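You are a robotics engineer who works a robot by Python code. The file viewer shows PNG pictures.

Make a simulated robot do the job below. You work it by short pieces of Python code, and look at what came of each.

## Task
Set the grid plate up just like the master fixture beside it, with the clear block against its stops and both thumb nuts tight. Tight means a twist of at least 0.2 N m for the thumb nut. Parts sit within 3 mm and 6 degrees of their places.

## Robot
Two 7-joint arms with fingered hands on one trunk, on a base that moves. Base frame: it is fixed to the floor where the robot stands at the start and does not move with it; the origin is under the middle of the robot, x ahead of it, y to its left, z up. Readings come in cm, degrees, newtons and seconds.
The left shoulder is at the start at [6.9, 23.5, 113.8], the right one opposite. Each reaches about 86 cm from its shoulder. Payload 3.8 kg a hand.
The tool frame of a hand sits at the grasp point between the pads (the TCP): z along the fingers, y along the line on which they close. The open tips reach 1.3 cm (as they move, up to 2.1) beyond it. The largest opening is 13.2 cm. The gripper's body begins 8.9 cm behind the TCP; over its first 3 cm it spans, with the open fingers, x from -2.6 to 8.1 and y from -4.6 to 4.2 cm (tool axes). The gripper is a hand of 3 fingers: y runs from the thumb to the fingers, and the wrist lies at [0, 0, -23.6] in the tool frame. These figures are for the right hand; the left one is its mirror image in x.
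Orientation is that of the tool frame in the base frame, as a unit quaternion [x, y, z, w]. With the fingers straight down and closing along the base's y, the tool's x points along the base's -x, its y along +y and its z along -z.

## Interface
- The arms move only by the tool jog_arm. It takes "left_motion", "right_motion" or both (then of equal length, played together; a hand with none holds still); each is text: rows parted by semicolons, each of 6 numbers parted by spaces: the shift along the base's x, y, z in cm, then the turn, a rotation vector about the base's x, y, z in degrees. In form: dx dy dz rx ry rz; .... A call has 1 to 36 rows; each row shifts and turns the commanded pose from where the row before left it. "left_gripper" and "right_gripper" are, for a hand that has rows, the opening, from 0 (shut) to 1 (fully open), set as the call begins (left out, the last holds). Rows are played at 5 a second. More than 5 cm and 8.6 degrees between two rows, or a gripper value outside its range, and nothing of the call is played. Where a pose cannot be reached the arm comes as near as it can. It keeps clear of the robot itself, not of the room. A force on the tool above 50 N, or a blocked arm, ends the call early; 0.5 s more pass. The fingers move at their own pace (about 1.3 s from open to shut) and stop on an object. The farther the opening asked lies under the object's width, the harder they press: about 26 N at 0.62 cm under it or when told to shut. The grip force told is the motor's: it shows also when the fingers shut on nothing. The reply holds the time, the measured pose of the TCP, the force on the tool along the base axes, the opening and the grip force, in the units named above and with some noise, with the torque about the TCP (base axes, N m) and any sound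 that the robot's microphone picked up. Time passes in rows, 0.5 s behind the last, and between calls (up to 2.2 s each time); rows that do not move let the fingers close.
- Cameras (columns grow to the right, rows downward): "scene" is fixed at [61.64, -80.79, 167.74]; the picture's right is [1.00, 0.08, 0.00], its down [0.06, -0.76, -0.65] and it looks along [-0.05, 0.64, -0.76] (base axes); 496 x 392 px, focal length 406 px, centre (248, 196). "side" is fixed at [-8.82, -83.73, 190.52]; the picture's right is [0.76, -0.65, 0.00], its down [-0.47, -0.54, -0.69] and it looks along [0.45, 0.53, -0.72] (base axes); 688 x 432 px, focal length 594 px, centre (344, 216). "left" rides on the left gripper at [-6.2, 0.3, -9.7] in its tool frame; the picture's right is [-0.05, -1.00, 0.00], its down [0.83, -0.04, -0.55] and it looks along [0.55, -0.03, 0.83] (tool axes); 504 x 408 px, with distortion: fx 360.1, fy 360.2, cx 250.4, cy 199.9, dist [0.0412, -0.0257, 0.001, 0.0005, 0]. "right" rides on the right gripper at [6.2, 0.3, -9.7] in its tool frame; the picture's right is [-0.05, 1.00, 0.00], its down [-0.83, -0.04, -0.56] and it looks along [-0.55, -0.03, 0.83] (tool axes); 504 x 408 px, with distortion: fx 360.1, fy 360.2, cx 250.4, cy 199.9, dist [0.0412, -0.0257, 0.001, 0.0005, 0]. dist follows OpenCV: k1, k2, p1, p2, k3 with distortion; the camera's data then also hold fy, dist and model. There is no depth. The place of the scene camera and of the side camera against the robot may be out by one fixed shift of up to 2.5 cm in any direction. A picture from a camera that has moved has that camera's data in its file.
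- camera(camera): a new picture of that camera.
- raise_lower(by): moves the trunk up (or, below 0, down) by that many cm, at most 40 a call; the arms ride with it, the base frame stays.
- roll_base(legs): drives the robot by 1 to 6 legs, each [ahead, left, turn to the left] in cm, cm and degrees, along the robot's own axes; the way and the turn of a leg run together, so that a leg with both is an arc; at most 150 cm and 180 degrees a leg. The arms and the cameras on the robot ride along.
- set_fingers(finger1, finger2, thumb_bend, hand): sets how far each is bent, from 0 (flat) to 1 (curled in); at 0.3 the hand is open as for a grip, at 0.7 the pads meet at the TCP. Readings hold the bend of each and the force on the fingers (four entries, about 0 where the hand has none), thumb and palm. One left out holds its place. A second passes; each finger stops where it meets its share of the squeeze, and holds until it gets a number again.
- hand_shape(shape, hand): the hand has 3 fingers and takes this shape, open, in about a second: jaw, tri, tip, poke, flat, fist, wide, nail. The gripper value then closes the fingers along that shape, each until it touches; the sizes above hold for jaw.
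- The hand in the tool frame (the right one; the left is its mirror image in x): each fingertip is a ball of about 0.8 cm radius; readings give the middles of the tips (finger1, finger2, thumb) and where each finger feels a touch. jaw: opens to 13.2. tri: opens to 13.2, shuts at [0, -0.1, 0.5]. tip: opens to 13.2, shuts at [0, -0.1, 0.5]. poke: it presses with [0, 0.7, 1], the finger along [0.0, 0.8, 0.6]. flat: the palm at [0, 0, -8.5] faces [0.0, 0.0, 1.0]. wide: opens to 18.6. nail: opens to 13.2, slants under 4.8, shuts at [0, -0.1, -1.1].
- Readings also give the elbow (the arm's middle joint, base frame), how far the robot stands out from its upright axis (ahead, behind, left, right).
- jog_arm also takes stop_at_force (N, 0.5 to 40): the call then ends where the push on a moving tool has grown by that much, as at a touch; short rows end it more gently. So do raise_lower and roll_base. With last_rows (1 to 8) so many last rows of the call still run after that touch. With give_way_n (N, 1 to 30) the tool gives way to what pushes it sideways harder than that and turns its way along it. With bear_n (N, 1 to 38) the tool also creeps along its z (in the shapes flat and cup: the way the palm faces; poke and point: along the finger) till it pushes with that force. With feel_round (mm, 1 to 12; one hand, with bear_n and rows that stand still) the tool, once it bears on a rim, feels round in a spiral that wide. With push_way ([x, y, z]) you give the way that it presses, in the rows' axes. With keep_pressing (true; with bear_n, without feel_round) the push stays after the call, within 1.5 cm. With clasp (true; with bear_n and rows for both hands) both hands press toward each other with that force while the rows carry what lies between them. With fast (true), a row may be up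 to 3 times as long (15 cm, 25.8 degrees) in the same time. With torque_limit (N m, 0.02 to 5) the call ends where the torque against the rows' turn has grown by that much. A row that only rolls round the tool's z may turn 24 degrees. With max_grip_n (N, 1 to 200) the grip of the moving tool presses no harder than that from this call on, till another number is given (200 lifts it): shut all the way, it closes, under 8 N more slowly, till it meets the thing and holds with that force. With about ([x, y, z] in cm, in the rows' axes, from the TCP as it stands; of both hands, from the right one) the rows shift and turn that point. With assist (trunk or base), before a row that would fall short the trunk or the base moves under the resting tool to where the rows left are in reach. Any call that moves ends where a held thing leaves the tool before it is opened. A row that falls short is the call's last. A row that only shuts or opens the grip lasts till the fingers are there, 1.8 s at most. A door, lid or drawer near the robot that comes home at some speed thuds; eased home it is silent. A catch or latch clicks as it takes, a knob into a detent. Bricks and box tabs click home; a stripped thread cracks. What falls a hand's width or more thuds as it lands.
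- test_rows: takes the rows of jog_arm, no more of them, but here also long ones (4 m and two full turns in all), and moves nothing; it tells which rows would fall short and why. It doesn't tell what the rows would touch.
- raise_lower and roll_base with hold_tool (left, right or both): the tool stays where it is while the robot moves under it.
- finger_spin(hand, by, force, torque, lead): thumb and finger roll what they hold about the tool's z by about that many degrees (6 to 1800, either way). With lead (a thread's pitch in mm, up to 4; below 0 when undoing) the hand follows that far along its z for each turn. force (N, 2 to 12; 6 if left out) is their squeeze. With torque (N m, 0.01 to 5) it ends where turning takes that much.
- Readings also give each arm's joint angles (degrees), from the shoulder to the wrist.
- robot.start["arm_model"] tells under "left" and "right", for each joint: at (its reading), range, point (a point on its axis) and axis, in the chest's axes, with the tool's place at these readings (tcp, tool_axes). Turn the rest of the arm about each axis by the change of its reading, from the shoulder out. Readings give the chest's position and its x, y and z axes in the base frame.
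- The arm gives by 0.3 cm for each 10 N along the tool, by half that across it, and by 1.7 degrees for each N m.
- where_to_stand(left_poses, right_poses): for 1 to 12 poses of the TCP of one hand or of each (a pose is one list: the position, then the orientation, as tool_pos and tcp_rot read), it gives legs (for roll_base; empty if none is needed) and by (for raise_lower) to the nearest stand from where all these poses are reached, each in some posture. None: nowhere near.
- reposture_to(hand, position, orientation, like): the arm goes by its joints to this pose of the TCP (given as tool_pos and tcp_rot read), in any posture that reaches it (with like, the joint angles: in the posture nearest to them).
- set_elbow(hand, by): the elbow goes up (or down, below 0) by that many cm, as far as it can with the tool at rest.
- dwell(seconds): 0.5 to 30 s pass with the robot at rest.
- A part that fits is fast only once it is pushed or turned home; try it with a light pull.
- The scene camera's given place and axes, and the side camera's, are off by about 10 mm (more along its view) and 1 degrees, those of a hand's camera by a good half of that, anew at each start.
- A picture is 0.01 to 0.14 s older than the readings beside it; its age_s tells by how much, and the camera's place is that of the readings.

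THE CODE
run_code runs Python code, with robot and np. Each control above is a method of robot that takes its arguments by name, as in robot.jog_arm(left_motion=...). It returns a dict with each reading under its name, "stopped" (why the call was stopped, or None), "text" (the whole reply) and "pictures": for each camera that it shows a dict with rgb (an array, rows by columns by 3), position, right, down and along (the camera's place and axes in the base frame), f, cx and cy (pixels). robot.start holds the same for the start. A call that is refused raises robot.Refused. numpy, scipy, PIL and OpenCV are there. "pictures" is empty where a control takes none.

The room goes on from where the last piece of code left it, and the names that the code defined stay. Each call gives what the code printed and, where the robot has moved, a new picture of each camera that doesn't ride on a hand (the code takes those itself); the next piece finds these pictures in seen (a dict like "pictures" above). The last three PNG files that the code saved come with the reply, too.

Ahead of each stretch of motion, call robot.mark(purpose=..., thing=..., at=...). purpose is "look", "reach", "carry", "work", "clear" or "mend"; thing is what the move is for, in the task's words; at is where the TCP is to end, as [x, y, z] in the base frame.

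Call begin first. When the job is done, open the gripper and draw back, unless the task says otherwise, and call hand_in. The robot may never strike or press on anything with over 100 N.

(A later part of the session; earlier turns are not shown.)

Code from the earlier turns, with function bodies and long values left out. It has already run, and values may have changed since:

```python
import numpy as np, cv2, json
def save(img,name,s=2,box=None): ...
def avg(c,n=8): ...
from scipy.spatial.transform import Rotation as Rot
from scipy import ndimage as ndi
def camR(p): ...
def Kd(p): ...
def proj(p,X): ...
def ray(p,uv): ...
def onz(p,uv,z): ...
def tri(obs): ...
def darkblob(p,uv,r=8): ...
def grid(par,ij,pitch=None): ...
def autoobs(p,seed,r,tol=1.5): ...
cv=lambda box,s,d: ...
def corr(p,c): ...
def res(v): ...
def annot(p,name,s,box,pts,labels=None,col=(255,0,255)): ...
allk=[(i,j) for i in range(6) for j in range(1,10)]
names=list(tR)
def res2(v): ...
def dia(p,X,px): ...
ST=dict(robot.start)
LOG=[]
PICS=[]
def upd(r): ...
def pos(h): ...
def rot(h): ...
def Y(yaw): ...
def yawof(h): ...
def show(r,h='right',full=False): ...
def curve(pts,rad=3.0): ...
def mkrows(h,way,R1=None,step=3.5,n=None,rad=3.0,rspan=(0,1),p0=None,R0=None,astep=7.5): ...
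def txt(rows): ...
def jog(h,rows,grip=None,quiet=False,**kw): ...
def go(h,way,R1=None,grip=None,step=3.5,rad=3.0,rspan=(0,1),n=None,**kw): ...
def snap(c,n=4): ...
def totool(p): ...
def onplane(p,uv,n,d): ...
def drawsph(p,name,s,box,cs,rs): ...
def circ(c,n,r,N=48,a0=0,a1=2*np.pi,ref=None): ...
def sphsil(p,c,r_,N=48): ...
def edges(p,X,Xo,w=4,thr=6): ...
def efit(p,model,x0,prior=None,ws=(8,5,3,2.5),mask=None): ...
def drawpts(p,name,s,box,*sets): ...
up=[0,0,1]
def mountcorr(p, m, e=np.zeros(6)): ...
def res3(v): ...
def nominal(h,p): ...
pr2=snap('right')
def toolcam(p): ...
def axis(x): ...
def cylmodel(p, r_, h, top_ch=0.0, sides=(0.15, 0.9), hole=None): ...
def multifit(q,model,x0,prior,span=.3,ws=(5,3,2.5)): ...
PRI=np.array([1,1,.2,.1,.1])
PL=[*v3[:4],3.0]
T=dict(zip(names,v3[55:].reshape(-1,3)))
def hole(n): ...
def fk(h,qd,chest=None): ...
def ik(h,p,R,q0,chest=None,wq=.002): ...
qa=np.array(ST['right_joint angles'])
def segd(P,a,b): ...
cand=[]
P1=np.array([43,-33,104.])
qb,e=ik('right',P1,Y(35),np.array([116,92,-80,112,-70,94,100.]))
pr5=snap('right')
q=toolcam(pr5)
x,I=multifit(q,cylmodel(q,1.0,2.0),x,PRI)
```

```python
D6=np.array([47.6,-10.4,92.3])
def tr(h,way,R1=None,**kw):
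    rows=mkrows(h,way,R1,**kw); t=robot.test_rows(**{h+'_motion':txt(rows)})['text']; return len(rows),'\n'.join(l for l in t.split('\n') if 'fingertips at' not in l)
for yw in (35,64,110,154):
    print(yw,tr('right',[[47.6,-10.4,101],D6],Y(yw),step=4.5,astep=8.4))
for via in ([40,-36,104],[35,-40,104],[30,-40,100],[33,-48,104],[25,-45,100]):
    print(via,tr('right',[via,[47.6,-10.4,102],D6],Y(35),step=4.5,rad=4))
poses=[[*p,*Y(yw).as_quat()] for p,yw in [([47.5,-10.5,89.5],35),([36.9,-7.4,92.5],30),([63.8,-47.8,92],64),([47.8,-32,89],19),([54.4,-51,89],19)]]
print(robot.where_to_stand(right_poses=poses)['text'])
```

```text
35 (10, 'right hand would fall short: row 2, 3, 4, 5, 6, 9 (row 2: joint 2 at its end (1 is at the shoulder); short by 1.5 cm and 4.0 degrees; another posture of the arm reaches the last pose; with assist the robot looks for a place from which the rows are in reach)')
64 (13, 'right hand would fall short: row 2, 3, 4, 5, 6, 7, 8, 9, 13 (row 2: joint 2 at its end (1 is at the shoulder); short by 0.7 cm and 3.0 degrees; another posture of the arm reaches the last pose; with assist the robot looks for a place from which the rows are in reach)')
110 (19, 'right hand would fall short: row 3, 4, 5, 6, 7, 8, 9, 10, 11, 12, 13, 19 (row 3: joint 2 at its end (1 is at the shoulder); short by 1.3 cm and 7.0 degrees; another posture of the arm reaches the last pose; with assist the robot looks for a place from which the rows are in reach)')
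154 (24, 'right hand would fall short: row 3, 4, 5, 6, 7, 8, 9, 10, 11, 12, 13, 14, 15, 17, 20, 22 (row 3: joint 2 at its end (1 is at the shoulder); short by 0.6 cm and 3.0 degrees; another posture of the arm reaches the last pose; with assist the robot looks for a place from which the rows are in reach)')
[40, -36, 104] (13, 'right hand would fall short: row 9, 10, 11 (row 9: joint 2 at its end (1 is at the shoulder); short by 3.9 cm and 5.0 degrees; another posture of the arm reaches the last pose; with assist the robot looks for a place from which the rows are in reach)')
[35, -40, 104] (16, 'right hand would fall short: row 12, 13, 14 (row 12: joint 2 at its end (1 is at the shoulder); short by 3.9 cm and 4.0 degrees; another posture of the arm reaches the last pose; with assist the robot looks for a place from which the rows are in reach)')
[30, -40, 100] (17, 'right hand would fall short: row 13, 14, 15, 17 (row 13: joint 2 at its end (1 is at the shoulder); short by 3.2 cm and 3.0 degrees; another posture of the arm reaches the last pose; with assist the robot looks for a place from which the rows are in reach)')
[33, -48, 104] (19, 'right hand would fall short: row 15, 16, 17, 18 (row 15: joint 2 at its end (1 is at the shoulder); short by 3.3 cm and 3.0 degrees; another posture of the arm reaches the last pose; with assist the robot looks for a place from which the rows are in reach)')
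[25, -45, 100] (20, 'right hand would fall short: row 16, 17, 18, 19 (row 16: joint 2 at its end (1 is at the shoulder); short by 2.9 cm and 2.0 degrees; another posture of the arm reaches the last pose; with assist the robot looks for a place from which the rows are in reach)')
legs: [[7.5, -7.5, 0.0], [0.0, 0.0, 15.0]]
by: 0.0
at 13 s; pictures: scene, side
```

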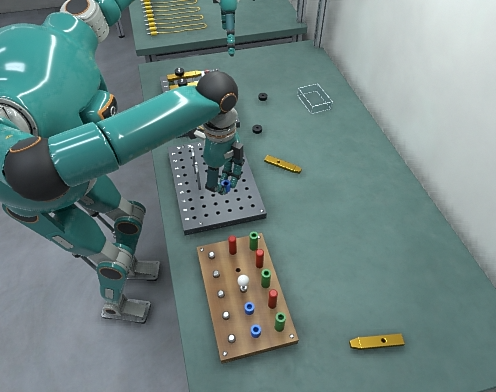

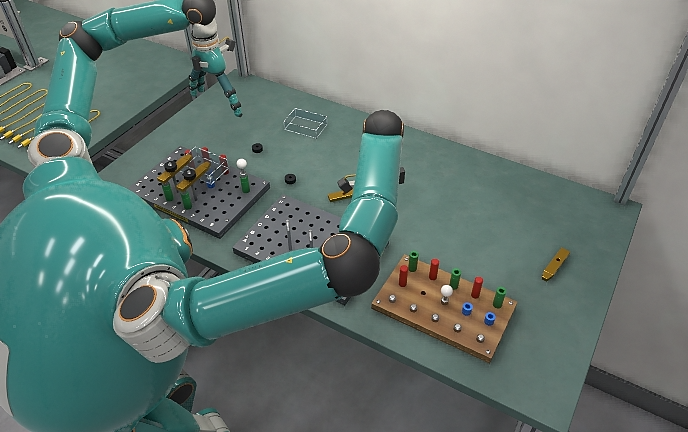

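```python
done=False
for P1,yw,like in [([43,-33,105],-25.7,[100,90,-60,112,-72,100,160]),([42,-36,105],10,[90,96,-50,111,-73,101,120]),([40,-40,105],10,[85,100,-48,111,-70,100,110]),([38,-42,105],-20,[75,105,-40,111,-68,100,135])]:
    P1=np.array(P1,float); qb,e=ik('right',P1,Y(yw),np.array(like,float))
    F=[fk('right',qa+(qb-qa)*t) for t in np.linspace(0,1,21)]; P_=np.array([f[0] for f in F])
    print(P1,yw,qb.round(0),'dev',segd(P_,P_[0],P_[-1]).max().round(1),'zmin',P_[:,2].min().round(1),'tilt',np.degrees(np.arccos(min(-f[1][2,2] for f in F))).round(0))
    robot.mark(purpose='mend',thing='blue post',at=P1.tolist())
    try:
        r=upd(robot.reposture_to(hand='right',position=P1.tolist(),orientation=Y(yw).as_quat().tolist(),like=qb.round(1).tolist())); show(r); print(r['right_joint angles'],r['right_elbow']); done=True; break
    except robot.Refused as ex: print('refused',ex)
```

```text
[ 43. -33. 105.] -25.7 [101.  92. -59. 110. -71. 101. 161.] dev 16.2 zmin 103.8 tilt 16.0
t 18.9 stop None | right pos [42.95, -33.07, 104.95] yaw -25.9 z [ 0.004  0.001 -1.   ] F [-0.2, -0.2, -0.3] T [-0.01, -0.02, -0.03] w 1.03 g 14.7
   tips [[1.22, 1.19, 0.42], [-1.25, 1.3, 0.46], [-0.03, -1.14, 0.39]] ff [6.0, 7.6, 0.0, 0.1, 12.0, 0.1]
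    ['right_touch: [[0.63, 0.83, 0.51], [-0.87, 0.98, 0.55], [-0.02, -0.52, 0.49]]']
[96.4, 91.5, -54.0, 110.5, -72.3, 102.2, 161.7] [20.96, -51.86, 121.47]
at 19 s; pictures: scene, side
```

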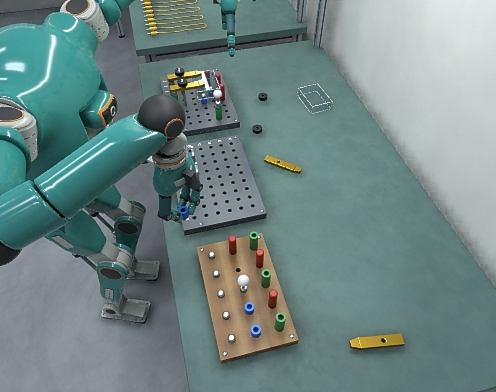

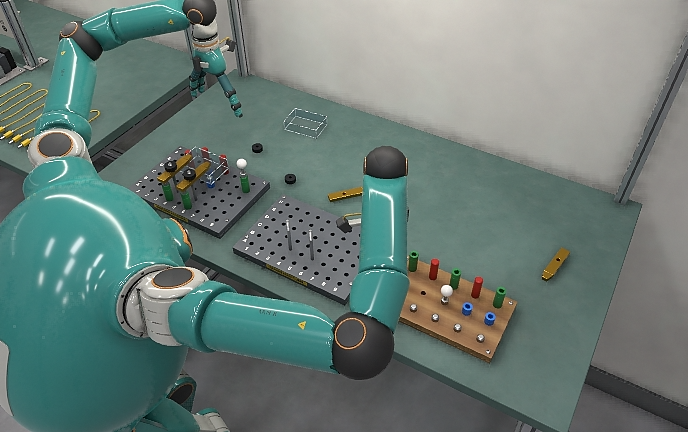

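```python
def upright(yaw,n):
    # tool orientation with this yaw that makes the tool-frame axis n point straight down
    R=Y(yaw); w=R.apply(n); a=np.cross(w,[0,0,-1.]); s=np.linalg.norm(a)
    return R if s<1e-9 else Rot.from_rotvec(a/s*np.arcsin(s))*R
def safe(h,rows):
    t=robot.test_rows(**{h+'_motion':txt(rows)})['text']
    if not t.startswith('every row'): raise RuntimeError(t)
    return rows
def basecam(p):
    # camera in the base frame, from the given camera pose and the mount found from the fingertips
    return p
def platefit(p,P0=None,skip=(),w0=9,rh=.53,off=(0,0,0)):
    P0=PL if P0 is None else P0
    img=p['rgb'].astype(float); G=grid(P0,allk)+np.array(off); use=[]
    for k,c in zip(allk,G):
        if k in skip: continue
        if (c-p['position'])@p['along']<.72*np.linalg.norm(c-p['position']): continue
        u=proj(p,circ(c,up,1.0,16)[0])
        if u.min()<2 or u[:,0].max()>501 or u[:,1].max()>405: continue
        col=img[u[:,1].round().astype(int),u[:,0].round().astype(int)]
        good=(col[:,2]>=col[:,1]-2)&(col[:,2]<col[:,0]*1.45)&(col[:,0]>45)&(col[:,0]<col[:,2]+6)
        if good.mean()>.8: use.append(c)
    use=np.array(use); c0=use.mean(0)
    def tf(x,X): return Rot.from_rotvec(x[3:6]).apply(np.array(X)-c0)+c0+x[:3]
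    def model(x):
        n=Rot.from_rotvec(x[3:6]).apply(up); return [circ(c,n,x[6],16) for c in tf(x,use)]
    best=None
    # coarse search on darkness
    g=ndi.gaussian_filter(img.mean(2),1.5); bs=None
    for dx in np.arange(-.6,.61,.1):
        for dy in np.arange(-.6,.61,.1):
            X=np.vstack([use+[dx+ex,dy+ey,0] for ex,ey in((0,0),(.38,0),(-.38,0),(0,.38),(0,-.38))]); u=proj(p,X)
            sc=ndi.map_coordinates(g,[u[:,1],u[:,0]],order=1,mode='nearest').mean()
            if bs is None or sc<bs[0]: bs=(sc,dx,dy)
    x,I=efit(p,model,[bs[1],bs[2],0,0,0,0,rh],prior=np.array([1,1,.3,.01,.01,.01,.05]),ws=(4,3,2.5))
    I['nh']=len(use); I['x']=x
    return (lambda X:tf(x,X)),Rot.from_rotvec(x[3:6]).apply(up),I
def tobase(p,Xt,vec=False):
    # tool-frame point (as measured with toolcam) to the frame in which the picture's camera pose is given
    q=toolcam(p); M=camR(p).T@camR(q)
    return M@np.array(Xt) if vec else p['position']+M@(np.array(Xt)-q['position'])
pr5=snap('right'); q=toolcam(pr5)
x,I=multifit(q,cylmodel(q,1.0,2.0),x,PRI); print(x.round(3),I['n'],I['inl'],I['med'])
for p in PICS:
    if p['cam']=='right' and p['t'] in (11.7,13.0):
        f_,n_,J=platefit(p); print(J['x'].round(3),J['nh'],J['inl'],J['n'],J['med'])
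R1=upright(35,axis(x)); foot=x[:3]+axis(x)*2.0
tgt=hole('D6')+[0,-.25,2.4]-R1.apply(foot)
robot.mark(purpose='carry',thing='blue post',at=(tgt-[0,0,2.4]).tolist())
rows=safe('right',mkrows('right',[[tgt[0],tgt[1],102],tgt],R1,step=3.2,rad=6,rspan=(0,.75)))
r=jog('right',rows); print(r['right_joint angles'])
pr6=snap('right'); q=toolcam(pr6)
x,I=multifit(q,cylmodel(q,1.0,2.0),x,PRI); print(x.round(3),I['n'],I['inl'],I['med'])
f_,n_,J=platefit(pr6); print(J['x'].round(3),J['nh'],J['inl'],J['n'],J['med'])
drawpts(q,'a.png',2.4,(0,0,504,408),I['u'],J['u'],proj(pr6,f_([hole('D6')])))
print('foot',tobase(pr6,x[:3]+axis(x)*2.0),'axis',tobase(pr6,axis(x),True),'hole',f_([hole('D6')]),n_)
```

```text
[-0.151  0.289 -0.137  0.023 -0.009] 69 57 0.15
[-0.03  -0.236  0.089 -0.001  0.002 -0.002  0.54 ] 5 80 80 0.08
[ 0.056 -0.228  0.03   0.001  0.001 -0.     0.535] 3 48 48 0.07
[ 0.056 -0.228  0.03   0.001  0.001 -0.     0.535] 3 48 48 0.06
t 21.9 stop None | right pos [47.63, -10.67, 92.36] yaw 35.0 z [ 0.009  0.018 -1.   ] F [0.2, -0.3, -0.1] T [0.0, -0.02, 0.04] w 1.03 g 16.7
   tips [[1.22, 1.19, 0.42], [-1.25, 1.3, 0.46], [-0.03, -1.14, 0.39]] ff [6.3, 9.3, 0.0, 0.0, 13.3, 0.0]
    ['right_touch: [[0.85, 0.75, 0.49], [-0.87, 0.97, 0.59], [0.0, -0.58, 0.42]]', "right joints allow a turn about the tool's z of: [40.0, -300.0]"]
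[97.2, 53.6, -63.4, 105.3, -90.0, 94.3, 127.6]
[-0.117  0.293 -0.157  0.003 -0.012] 63 56 0.16
[ 0.055 -0.077  0.062 -0.002  0.002 -0.004  0.541] 12 192 192 0.12
foot [ 47.51130017 -10.02516677  90.50658569] axis [ 0.01875977  0.01108073 -0.99976262] hole [[ 47.46751823 -10.15950971  87.98978869]] [0.00242543 0.0020279  0.999995  ]
at 22 s; pictures: scene, side, a.png
```

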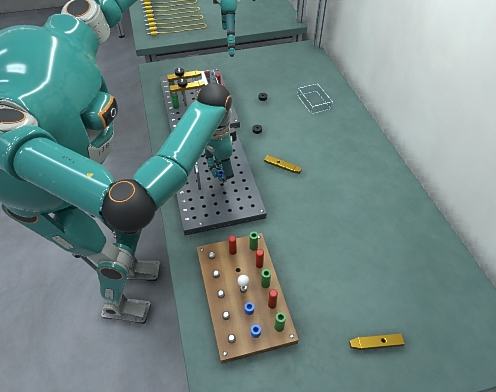

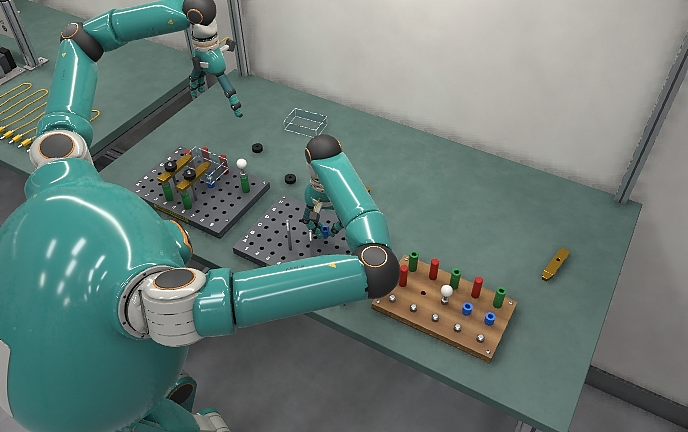

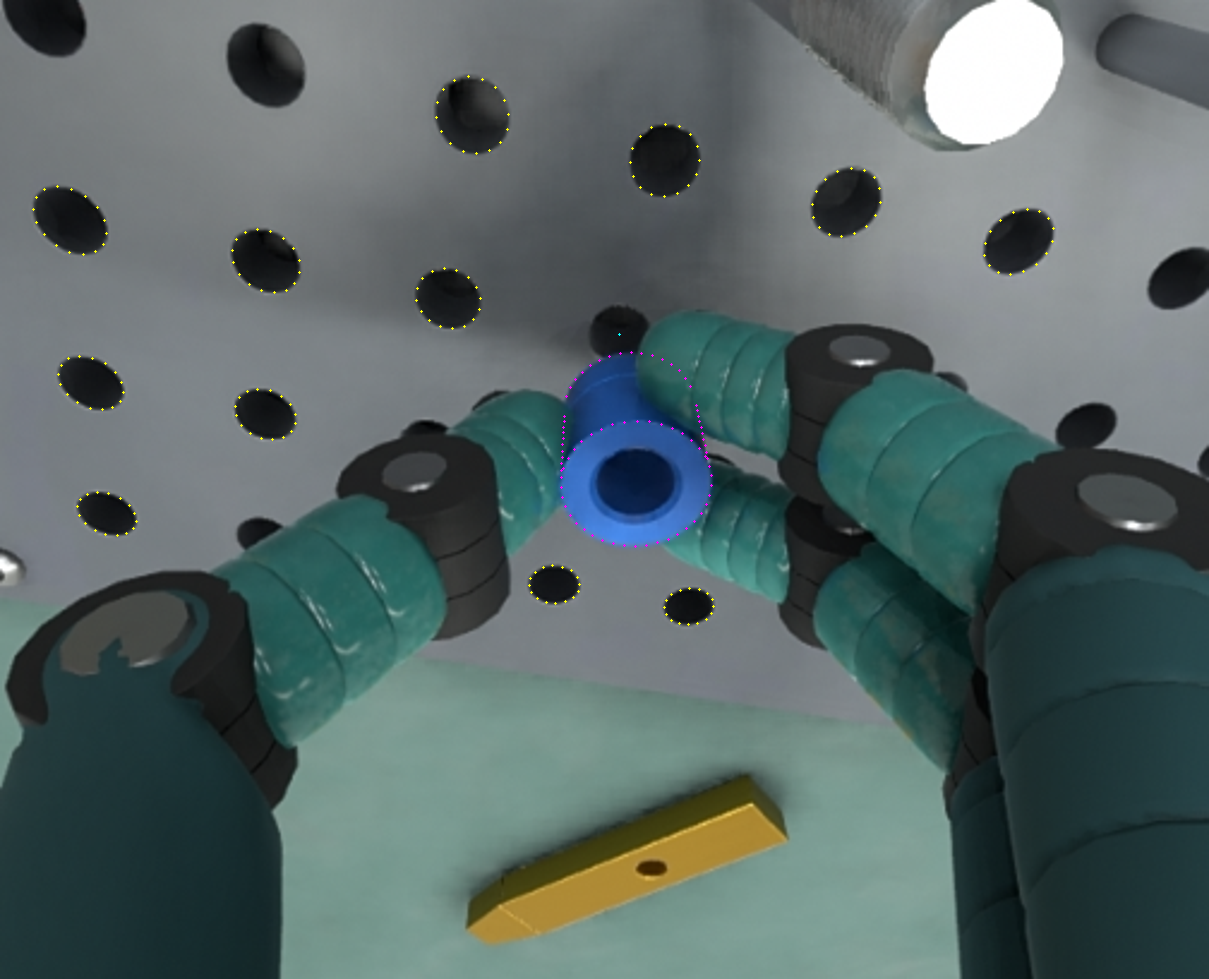

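```python
def align(p,x,h,target,Ls=1.0,tilt=True):
    n=tobase(p,axis(x),True); tip=tobase(p,x[:3]+axis(x)*(h+Ls)); tcp=tobase(p,[0,0,0])
    a=np.cross(n,[0,0,-1.]) if tilt else np.zeros(3); dR=Rot.from_rotvec(a)
    tip2=tcp+dR.apply(tip-tcp); d=np.array(target)-(tip2+[0,0,Ls])
    return d,np.degrees(a)
d,a=align(pr6,x,2.0,f_([hole('D6')])[0]); print(d,a,'seat z',pos('right')[2]+d[2])
rows=[[d[0],d[1],-.5,*a]]+[[0,0,-.3,0,0,0]]*8
r=jog('right',rows,stop_at_force=5)
pr7=snap('right'); q=toolcam(pr7)
x,I=multifit(q,cylmodel(q,1.0,2.0),x,PRI); print(x.round(3),I['n'],I['inl'],I['med'])
f_,n_,J=platefit(pr7); print(J['x'].round(3),J['nh'],J['inl'],J['n'],J['med'])
drawpts(q,'a.png',2.4,(0,0,504,408),I['u'],J['u'],proj(pr7,f_([hole('D6')])))
print('foot',tobase(pr7,x[:3]+axis(x)*2.0),'axis',tobase(pr7,axis(x),True),'hole',f_([hole('D6')]),n_)
```

```text
[-0.00931354 -0.11398368 -2.51429452] [-0.6348792   1.07485586  0.        ] seat z 89.84570547574411
t 23.8 stop stopped in row 7 (right hand): the force on the tool changed by as much as was asked; the commanded pose now lies on the row's line, as far along as the tool got | right pos [47.46, -10.65, 90.73] yaw 35.0 z [-0.003  0.01  -1.   ] F [1.4, -0.2, -1.0] T [0.01, 0.01, 0.02] w 1.09 g 18.1
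   tips [[1.19, 1.06, 0.46], [-1.25, 1.3, 0.46], [-0.03, -1.14, 0.39]] ff [8.0, 11.1, 0.1, 0.0, 16.4, 0.1]
    ['right_touch: [[0.84, 0.83, 0.4], [-0.77, 1.03, 0.42], [0.04, -0.57, 0.35]]', "right joints allow a turn about the tool's z of: [40.0, -290.0]", "stopped in row 7 (right hand): the force on the tool changed by as much as was asked; the commanded pose now lies on the row's line, as far along as the tool got"]
[-0.107  0.291 -0.185 -0.003 -0.022] 63 55 0.13
[-0.07  -0.257  0.041 -0.005  0.006 -0.003  0.543] 11 173 175 0.15
foot [ 47.34135314 -10.29556533  88.81812628] axis [ 0.0097872  -0.00419355 -0.99994331] hole [[ 47.33814397 -10.34293415  87.96837709]] [0.00561696 0.0046565  0.99997338]
at 24 s; pictures: scene, side, a.png
```

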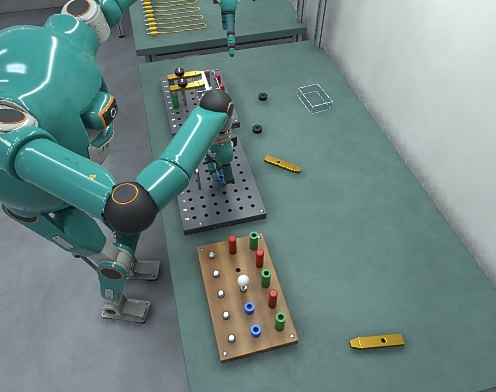

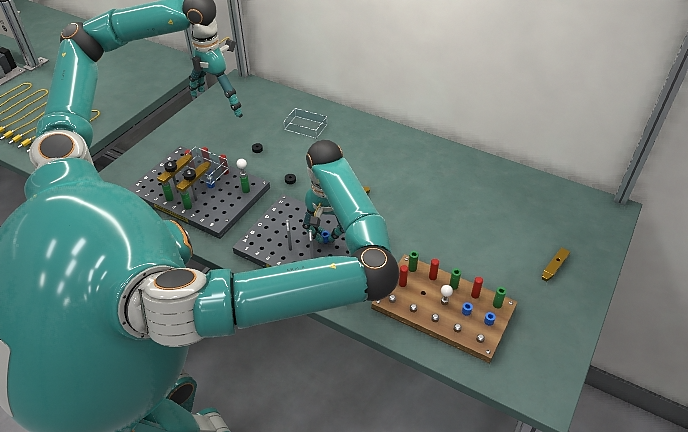

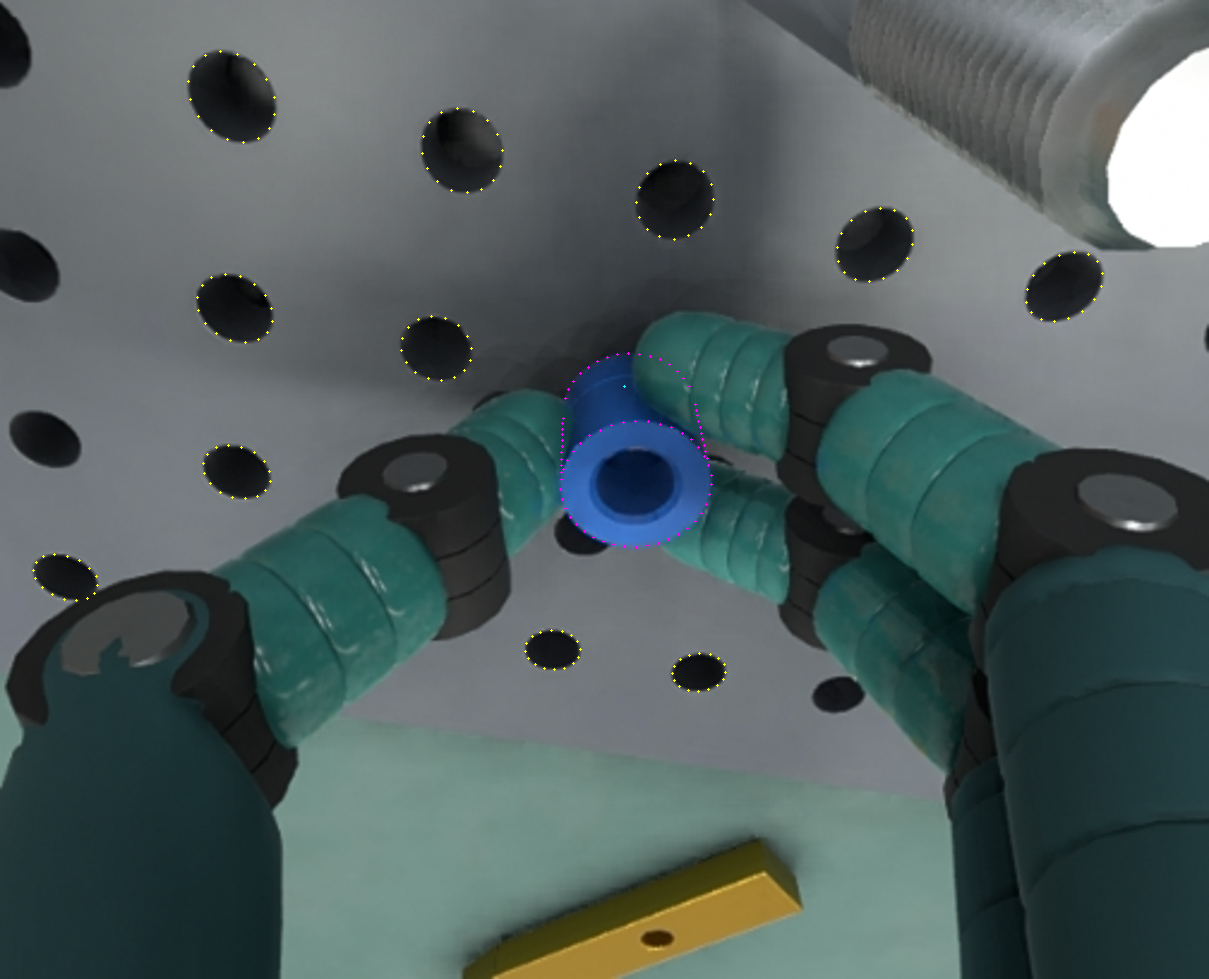

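```python
print(LOG[-1]['text'])
robot.mark(purpose='work',thing='blue post',at=[47.46,-10.65,89.85])
r=jog('right',[[0,0,-.15,0,0,0]]*8,stop_at_force=12)
def check(tname,r_,h,x,z=0,top_ch=0,name='a.png'):
    p=snap('right'); q=toolcam(p)
    x,I=multifit(q,cylmodel(q,r_,h,top_ch),x,PRI,span=.16); 
    f_,n_,J=platefit(p); t=f_([hole(tname)+[0,0,z]])[0]
    foot=tobase(p,x[:3]+axis(x)*h)
    print('part',x.round(3),I['inl'],'/',I['n'],I['med'],'| plate',J['x'].round(3),J['nh'],J['med'])
    print('foot-target',(foot-t).round(3),'axis',(tobase(p,axis(x),True)+n_).round(3))
    drawpts(q,name,2.4,(0,0,504,408),I['u'],J['u'],proj(p,[t]))
    return p,x,t,n_
p,x,t,n_=check('D6',1,2,x)
```

```text
t: 23.8
left_tool_pos: [46.1, 29.16, 107.87]
left_tcp_rot: [-0.085, 0.996, 0.001, 0.0]
left_contact_force: [-0.6, -0.8, 0.9]
left_torque: [-0.03, -0.01, -0.02]
left_gripper_width: 13.21
left_grip_force: 0.0
left_shape: jaw
left_bend: [0.3, 0.3, 0.3]
left_finger forces: [0.0, 0.0, 0.0, 0.1, 0.0, 0.0]
left_fingertips: [[-1.17, 7.44, 0.49], [1.25, 7.37, 0.46], [0.0, -7.59, 0.38]]
left_joint angles: [111.0, 83.5, -63.8, 102.9, -70.8, 105.0, -31.6]
left_elbow: [25.02, 49.02, 122.98]
right_tool_pos: [47.46, -10.65, 90.73]
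right_tcp_rot: [-0.301, 0.954, 0.005, 0.0]
right_contact_force: [1.4, -0.2, -1.0]
right_torque: [0.01, 0.01, 0.02]
right_gripper_width: 1.09
right_grip_force: 18.1
right_shape: jaw
right_bend: [0.68, 0.68, 0.68]
right_finger forces: [8.0, 11.1, 0.1, 0.0, 16.4, 0.1]
right_fingertips: [[1.19, 1.06, 0.46], [-1.25, 1.3, 0.46], [-0.03, -1.14, 0.39]]
right_touch: [[0.84, 0.83, 0.4], [-0.77, 1.03, 0.42], [0.04, -0.57, 0.35]]
right_joint angles: [95.9, 52.8, -64.5, 104.4, -91.0, 93.7, 127.1]
right_elbow: [35.75, -38.43, 112.48]
right joints allow a turn about the tool's z of: [40.0, -290.0]
trunk travel left (down, up): [-42.4, 5.7]
robot x, y, heading: [-0.23, -0.26, -0.1]
stands out: [54.7, 28.0, 55.5, 44.5]
chest position: [2.25, 0.0, 112.76]
chest axes: [[0.9387, 0.0, -0.3446], [0.0, 1.0, 0.0], [0.3446, 0.0, 0.9387]]
stopped in row 7 (right hand): the force on the tool changed by as much as was asked; the commanded pose now lies on the row's line, as far along as the tool got
t 25.6 stop None | right pos [47.57, -10.67, 89.64] yaw 35.0 z [-0.002  0.012 -1.   ] F [3.3, 0.7, 3.8] T [0.06, -0.05, -0.01] w 1.1 g 18.2
   tips [[1.19, 1.06, 0.46], [-1.25, 1.3, 0.46], [-0.03, -1.14, 0.39]] ff [7.5, 12.6, 0.0, 0.1, 17.9, 0.0]
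    ['right_touch: [[0.82, 0.75, 0.39], [-0.8, 1.0, 0.52], [-0.08, -0.57, 0.43]]', "right joints allow a turn about the tool's z of: [40.0, -290.0]"]
part [-0.152  0.281 -0.175 -0.009 -0.021] 58 / 62 0.17 | plate [ 0.049 -0.218  0.085 -0.004  0.003 -0.003  0.544] 8 0.14
foot-target [ 0.049  0.055 -0.092] axis [0.021 0.005 0.   ]
at 26 s; pictures: scene, side, a.png
```

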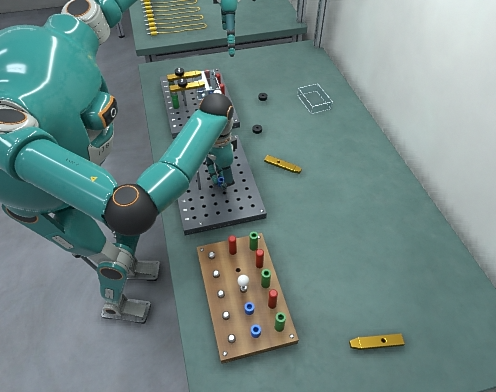

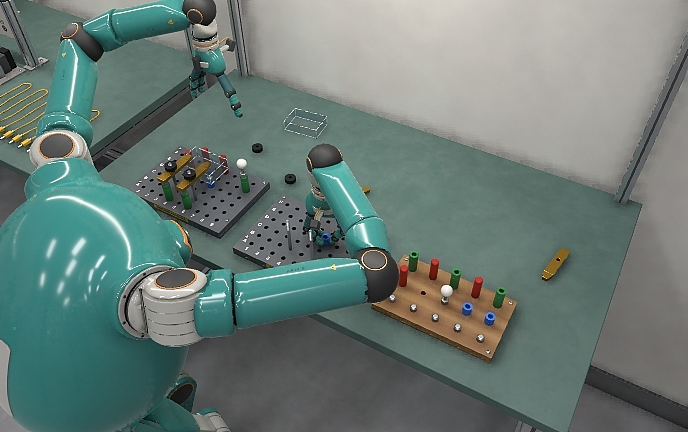

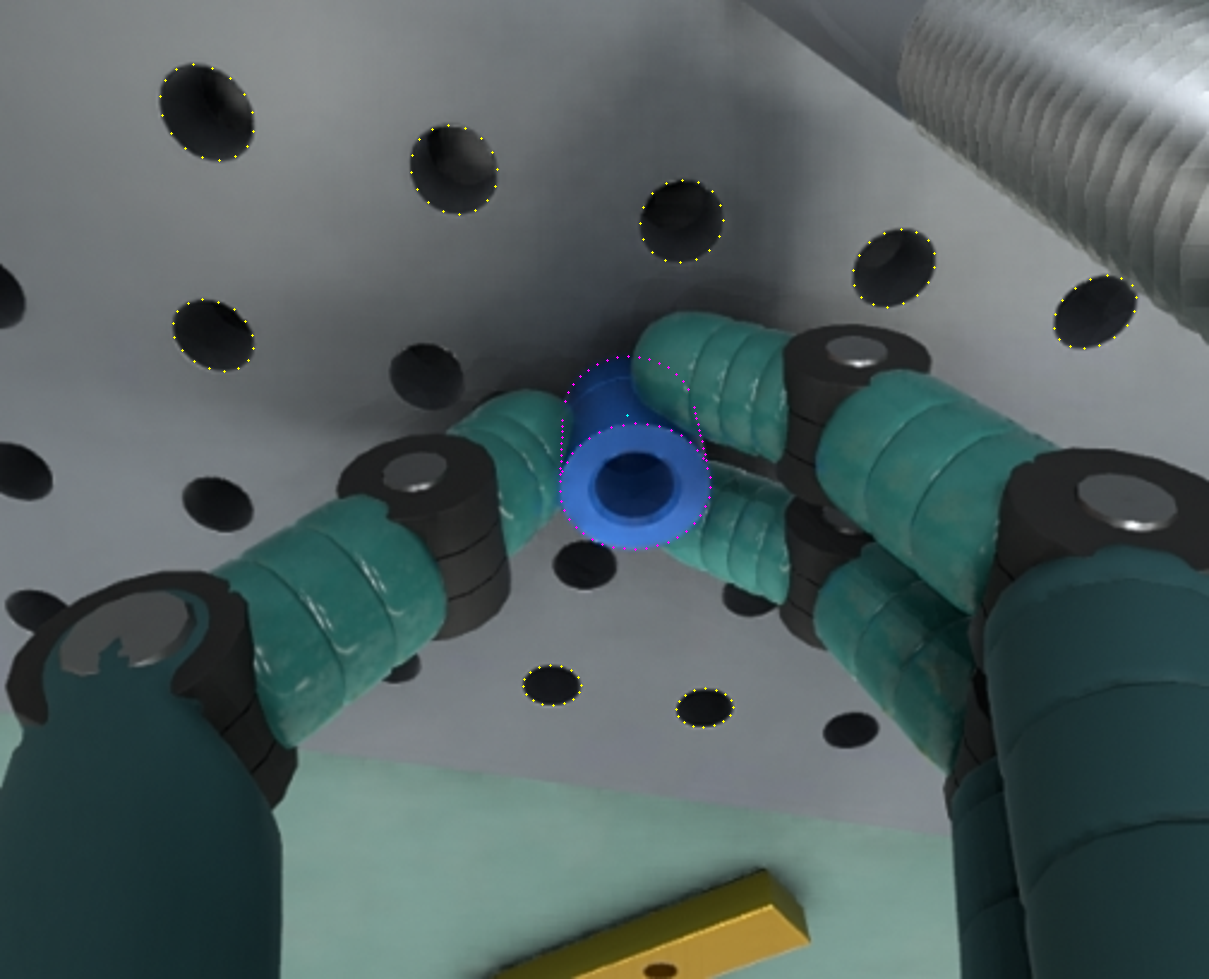

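```python
q=toolcam(pr7); print('closed',onplane(q,np.array([(857,351)])/2.4,[1,0,0],2.1),onplane(q,np.array([(1126,502)])/2.4,[1,0,0],2.25),onplane(q,np.array([(415,470)])/2.4,[1,0,0],.95),onplane(q,np.array([(125,632)])/2.4,[1,0,0],1.15))
q=toolcam(pr2); print('3.3',onplane(q,np.array([(317,479)])/2.4,[1,0,0],.95),onplane(q,np.array([(35,652)])/2.4,[1,0,0],1.15),onplane(q,np.array([(1245,505)])/2.4,[1,0,0],2.25))
def handpts(w,h='right'):
    yt=w/2+.8; P=[]
    def cap(a,b,ra,rb,n=6):
        for t in np.linspace(0,1,n): P.append([*(np.array(a)*(1-t)+np.array(b)*t),ra*(1-t)+rb*t])
    for x_ in (1.2,-1.2):
        a=[x_,yt,.5]; b=[x_,yt+1.4,-1.1]; c=[x_,3.2+yt*.75,-3.6]; d=[x_,3.0,-9]
        cap(a,b,.8,1.0); cap(b,c,1.0,1.25); cap(c,d,1.25,1.3)
    a=[0,-yt,.4]; b=[0,-yt-.9,-1.4]; c=[0,-2.9-yt*.75,-4.2]; d=[0,-3.2,-9]
    cap(a,b,.88,1.05); cap(b,c,1.05,1.3); cap(c,d,1.3,1.35)
    sx=1 if h=='right' else -1
    cap([0,0,-11.5],[6.5*sx,.3,-10.6],2.8,1.7)
    return np.array(P)
def clear(P_,yaw,w,obs,h='right'):
    H=handpts(w,h); X=Y(yaw).apply(H[:,:3])+P_; best=(9,None)
    for n,(c,r_) in obs.items():
        dr=np.linalg.norm(X[:,:2]-c[:2],axis=1)-r_; dz=X[:,2]-c[2]
        d=np.where(dz>0,np.hypot(np.maximum(dr,0),dz),dr)-H[:,3]
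        if d.min()<best[0]: best=(round(float(d.min()),1),n)
    return best
RAD=dict(s=.8,b=1.,g=1.,r=.9)
OBS={n:(T[n].copy(),RAD[n[0]]) for n in names if n[0] in 'sbgr' and n not in('ball','b2')}
OBS['ball']=(T['ball']+[0,0,1.0],1.25)
OBS['B4']=(hole('B4')+[0,0,9.4],.33); OBS['B6']=(hole('B6')+[0,0,9.4],.33); OBS['D6']=(hole('D6')+[0,0,2],1.)
def scan(P_,w,ex=(),add={},yaws=range(10,130,10)):
    o={k:v for k,v in {**OBS,**add}.items() if k not in ex}
    print('  ',' '.join('%d:%s%s'%(yw,*clear(np.array(P_)-Y(yw).apply([-.1,.3,0]),yw,w,o)) for yw in yaws))
for n,ex in [('g5',[]),('g3',[]),('g1',[]),('b4',['g5','g3']),('b5',['g5','g3','b4']),('r4',['g5','g3','b4','b5']),('r1',['g3']),('r2',['g3','r1']),('s3',[]),('s1',[])]:
    print(n); scan(T[n]-[0,0,.4 if n[0]!='s' else -.3],3.2,ex+[n])
for n,z,add in [('A4',4.6,{}),('A6',4.6,{}),('D4',1.75,{}),('E5',1.75,{'D4':(hole('D4')+[0,0,2],1)})]:
    print(n); scan(hole(n)+[0,0,z],2.8,add=add)
```

```text
closed [[ 2.1         2.76020385 -0.9777123 ]] [[ 2.25        4.01774108 -4.15505239]] [[ 0.95       -2.27714928 -1.23228723]] [[ 1.15       -4.30486776 -4.01633442]]
3.3 [[ 0.95       -3.39388337 -1.33990964]] [[ 1.15       -4.98851074 -4.22259584]] [[ 2.25        4.8474741  -4.24857763]]
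g5
   10:-0.3r4 20:-0.0r4 30:-0.4r4 40:-0.4r4 50:-0.2r4 60:0.3r4 70:0.9r4 80:1.5r4 90:1.9b5 100:2.0b5 110:2.2b5 120:2.0b5
g3
   10:-0.3r2 20:-0.3r4 30:-0.4r2 40:-0.4r2 50:-0.2r2 60:0.3r2 70:-0.2ball 80:-0.5ball 90:-0.6ball 100:-0.4ball 110:-0.2ball 120:-0.4ball
g1
   10:-0.1r2 20:-0.3r2 30:-0.2r2 40:0.2r2 50:0.7r2 60:0.7r1 70:0.1r1 80:-0.4r1 90:-0.5r1 100:-0.3r1 110:-0.0r1 120:-0.4r1
b4
   10:-1.8ball 20:-1.3ball 30:-2.0ball 40:-1.8ball 50:-1.0ball 60:-0.2ball 70:0.5ball 80:0.4r4 90:-0.4r4 100:-1.2r4 110:-1.8r4 120:-1.3r4
b5
   10:1.1r4 20:1.8r4 30:2.2s4 40:1.8s5 50:1.4s5 60:1.0s5 70:0.7s5 80:0.5s5 90:0.5s5 100:0.6s5 110:0.8s5 120:0.6s5
r4
   10:2.4ball 20:1.9ball 30:1.5ball 40:1.3ball 50:1.4ball 60:1.6ball 70:1.5ball 80:1.4ball 90:1.4ball 100:1.7ball 110:2.1ball 120:2.6ball
r1
   10:2.3g1 20:2.7g1 30:2.9r2 40:2.4r2 50:2.0r2 60:1.8r2 70:1.5g1 80:1.0g1 90:0.6g1 100:0.2g1 110:0.1g1 120:0.2g1
r2
   10:0.2g1 20:0.4g1 30:0.1g1 40:0.0g1 50:0.2g1 60:0.5g1 70:0.9g1 80:1.4g1 90:1.8g1 100:2.2g1 110:1.9ball 120:1.5ball
s3
   10:0.4s2 20:0.3s4 30:0.3s2 40:0.3s2 50:0.4s2 60:0.7s2 70:0.9ball 80:0.1ball 90:-0.7ball 100:-1.5ball 110:-2.2ball 120:-1.6ball
s1
   10:0.4s2 20:0.3s2 30:0.4s2 40:0.7s2 50:1.1s2 60:1.6s2 70:1.2r1 80:0.5r1 90:-0.4r1 100:-1.2r1 110:-1.9r1 120:-1.4r1
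A4
   10:1.2B4 20:1.6B4 30:0.9B6 40:0.4B6 50:0.2B6 60:0.6B6 70:0.8B4 80:0.3B4 90:-0.2B4 100:-0.7B4 110:-1.2B4 120:-0.9B4
A6
   10:0.5B4 20:0.8B4 30:1.5B4 40:2.0B6 50:1.6B6 60:1.2B6 70:0.8B6 80:0.3B6 90:-0.2B6 100:-0.7B6 110:-1.2B6 120:-0.9B6
D4
   10:1.0D6 20:0.9D6 30:1.0D6 40:1.3D6 50:1.6D6 60:1.7B6 70:0.9B4 80:0.2B4 90:-0.3B4 100:-0.2B4 110:0.2B4 120:-0.2B4
E5
   10:0.3D4 20:-0.2D4 30:-0.5D4 40:-0.6D4 50:-0.5D4 60:-0.2D4 70:-0.3D4 80:-0.5D4 90:-0.5D4 100:-0.3D4 110:-0.2D6 120:-0.5D6
at 26 s; pictures: none, as the robot has not moved
```

```python
OFF=np.array([0.02,-.3,-.05]); GC=np.array([-.11,.29,0])
def reach(n,yaw,ztop,grip=.25,zc=None,thing='',step=3.4):
    # ztop: tool z of the part's top once the hand stands around it
    R1=Y(yaw); tgt=T[n]+OFF-R1.apply(GC+[0,0,ztop]); p0=pos('right')
    zc=zc or 98.5
    robot.mark(purpose='reach',thing=thing,at=tgt.round(2).tolist())
    rows=mkrows('right',[[p0[0],p0[1],max(zc,p0[2]+3)],[tgt[0],tgt[1],97.5],tgt],R1,step=step,rad=3,rspan=(.15,.8))
    rows=np.vstack([np.zeros((1,6)),rows]); safe('right',rows)
    return jog('right',rows,grip=grip)
def seepart(r_,h,x0,top_ch=0,span=.3,name='a.png',model=None,pri=None):
    p=snap('right'); q=toolcam(p); m=model(q) if model else cylmodel(q,r_,h,top_ch)
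    x,I=multifit(q,m,x0,PRI if pri is None else pri,span=span); print('part',x.round(3),I['inl'],'/',I['n'],I['med'])
    drawpts(q,name,2.4,(0,0,504,408),I['u']); return p,x
del OBS['b5']; scan(T['b5']-[0,0,.3],3.3); scan(hole('E5')+[0,0,1.8],3.3)
r=reach('b5',22,-.25,thing='blue post',zc=99.5)
p,x=seepart(1,2,[-.11,.29,-.25,0,0])
```

```text
10:-0.1b4 20:0.1b4 30:-0.1b4 40:-0.2b4 50:-0.0b4 60:0.4b4 70:0.7s5 80:0.3g5 90:-0.4g5 100:-1.2g5 110:-1.7g5 120:-1.3g5
   10:0.5D6 20:1.0D6 30:1.5D6 40:2.0D6 50:2.5D6 60:2.0D6 70:1.6D6 80:1.2D6 90:0.7D6 100:0.3D6 110:-0.2D6 120:-0.6D6
t 31.7 stop None | right pos [59.07, -50.08, 89.37] yaw 22.3 z [-0.002 -0.    -1.   ] F [0.9, 0.1, 5.4] T [0.14, 0.07, -0.02] w 3.23 g 0.1
   tips [[1.27, 2.36, 0.5], [-1.27, 2.34, 0.46], [-0.03, -2.6, 0.38]] ff [2.1, 2.8, 0.1, 0.0, 1.2, 0.0]
    ['right_touch: [[1.09, 2.34, 1.51], [-0.67, 4.43, -0.5], [-0.02, -2.89, 1.54]]', "right joints allow a turn about the tool's z of: [100.0, -240.0]"]
part [-0.167  0.292 -0.289 -0.012  0.002] 75 / 76 0.13
at 32 s; pictures: scene, side, a.png
```

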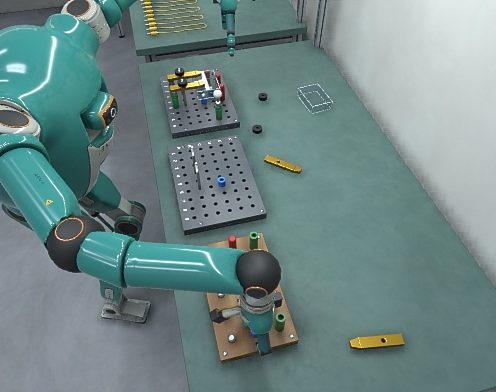

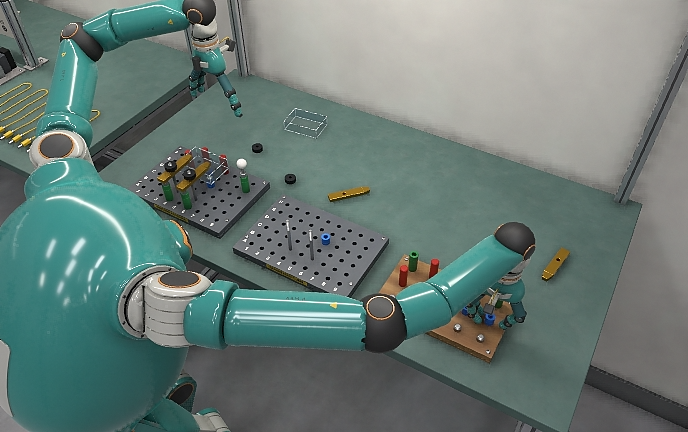

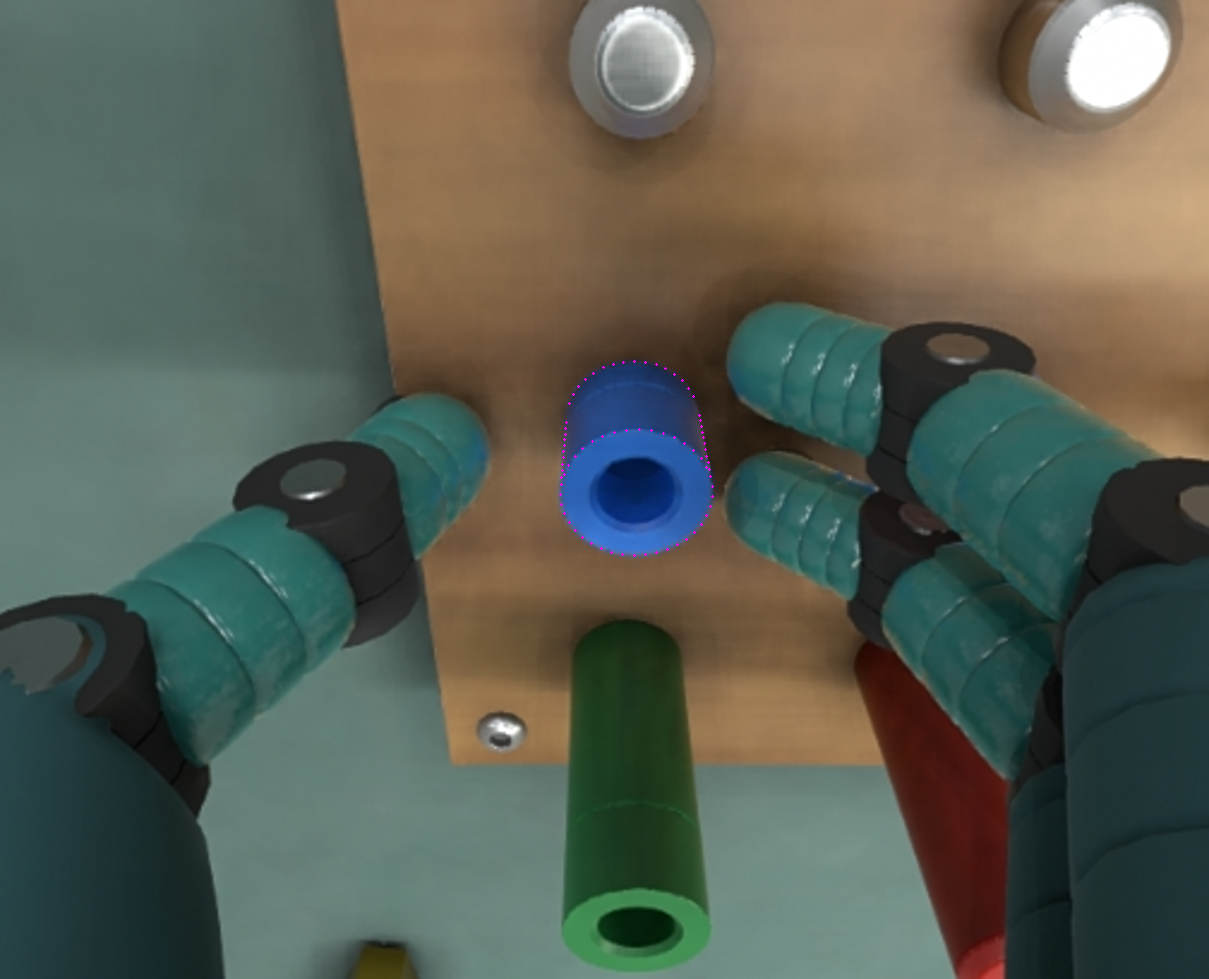

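```python
def grasp(x,dz=0,gn=18,gc=None):
    gc=GC if gc is None else gc
    d=rot('right').apply([x[0]-gc[0],x[1]-gc[1],0]); d[2]=dz
    return jog('right',[[*d,0,0,0],[0]*6,[0]*6,[0]*6],grip=0,max_grip_n=gn)
def carry(tname,yaw,foot,z=0,hover=2.0,zc=99,thing='',step=3.4,n=None,zc2=None):
    R1=Y(yaw) if n is None else upright(yaw,n); tgt=hole(tname)+OFF+[0,0,z+hover+.05]-R1.apply(foot); p0=pos('right')
    robot.mark(purpose='carry',thing=thing,at=(tgt-[0,0,hover]).round(2).tolist())
    rows=np.vstack([[[0,0,.5,0,0,0]],mkrows('right',[[p0[0],p0[1],zc],[tgt[0],tgt[1],zc2 or zc],tgt],R1,p0=p0+[0,0,.5],step=step,rad=3,rspan=(.15,.8))])
    return jog('right',safe('right',rows))
r=grasp(x,dz=.2)
assert r['right_grip_force']>5 and r['right_gripper_width']>.7
r=carry('E5',22,[-.11,.29,1.9],thing='blue post')
p,x,t,n_=check('E5',1,2,[-.11,.29,-.1,0,0])
```

```text
t 32.9 stop None | right pos [59.14, -50.09, 89.59] yaw 22.3 z [ 0.001 -0.004 -1.   ] F [0.7, 0.0, 4.7] T [-0.02, 0.01, 0.01] w 0.77 g 12.3
   tips [[1.16, 1.28, 0.6], [-1.18, 1.73, 0.59], [0.07, -1.43, 0.52]] ff [3.1, 0.4, 0.0, 0.1, 4.4, 0.1]
    ['left_mean force: [-0.11, -0.01, 0.24]', 'right_mean force: [-0.08, -0.24, 3.15]', 'right_touch: [[0.93, 0.95, 1.06], [-0.68, 1.06, 0.73], [-0.1, -1.07, 1.09]]', "right joints allow a turn about the tool's z of: [100.0, -240.0]"]
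t 37.5 stop None | right pos [49.38, -6.94, 91.72] yaw 21.7 z [-0.004 -0.001 -1.   ] F [0.1, 0.5, -0.3] T [0.03, -0.03, 0.01] w 1.02 g 17.9
   tips [[1.18, 1.14, 0.54], [-1.15, 1.3, 0.42], [-0.05, -1.19, 0.33]] ff [8.6, 9.5, 0.0, 0.1, 15.5, 0.0]
    ['right_touch: [[0.76, 0.67, 0.51], [-0.79, 1.0, 0.62], [0.07, -0.62, 0.36]]', "right joints allow a turn about the tool's z of: [30.0, -310.0]"]
part [-0.169  0.316 -0.265  0.034 -0.042] 55 / 64 0.16 | plate [ 0.036 -0.073  0.105 -0.002  0.004 -0.002  0.543] 8 0.11
foot-target [0.025 0.016 2.01 ] axis [-0.016 -0.045  0.001]
at 38 s; pictures: scene, side, a.png
```

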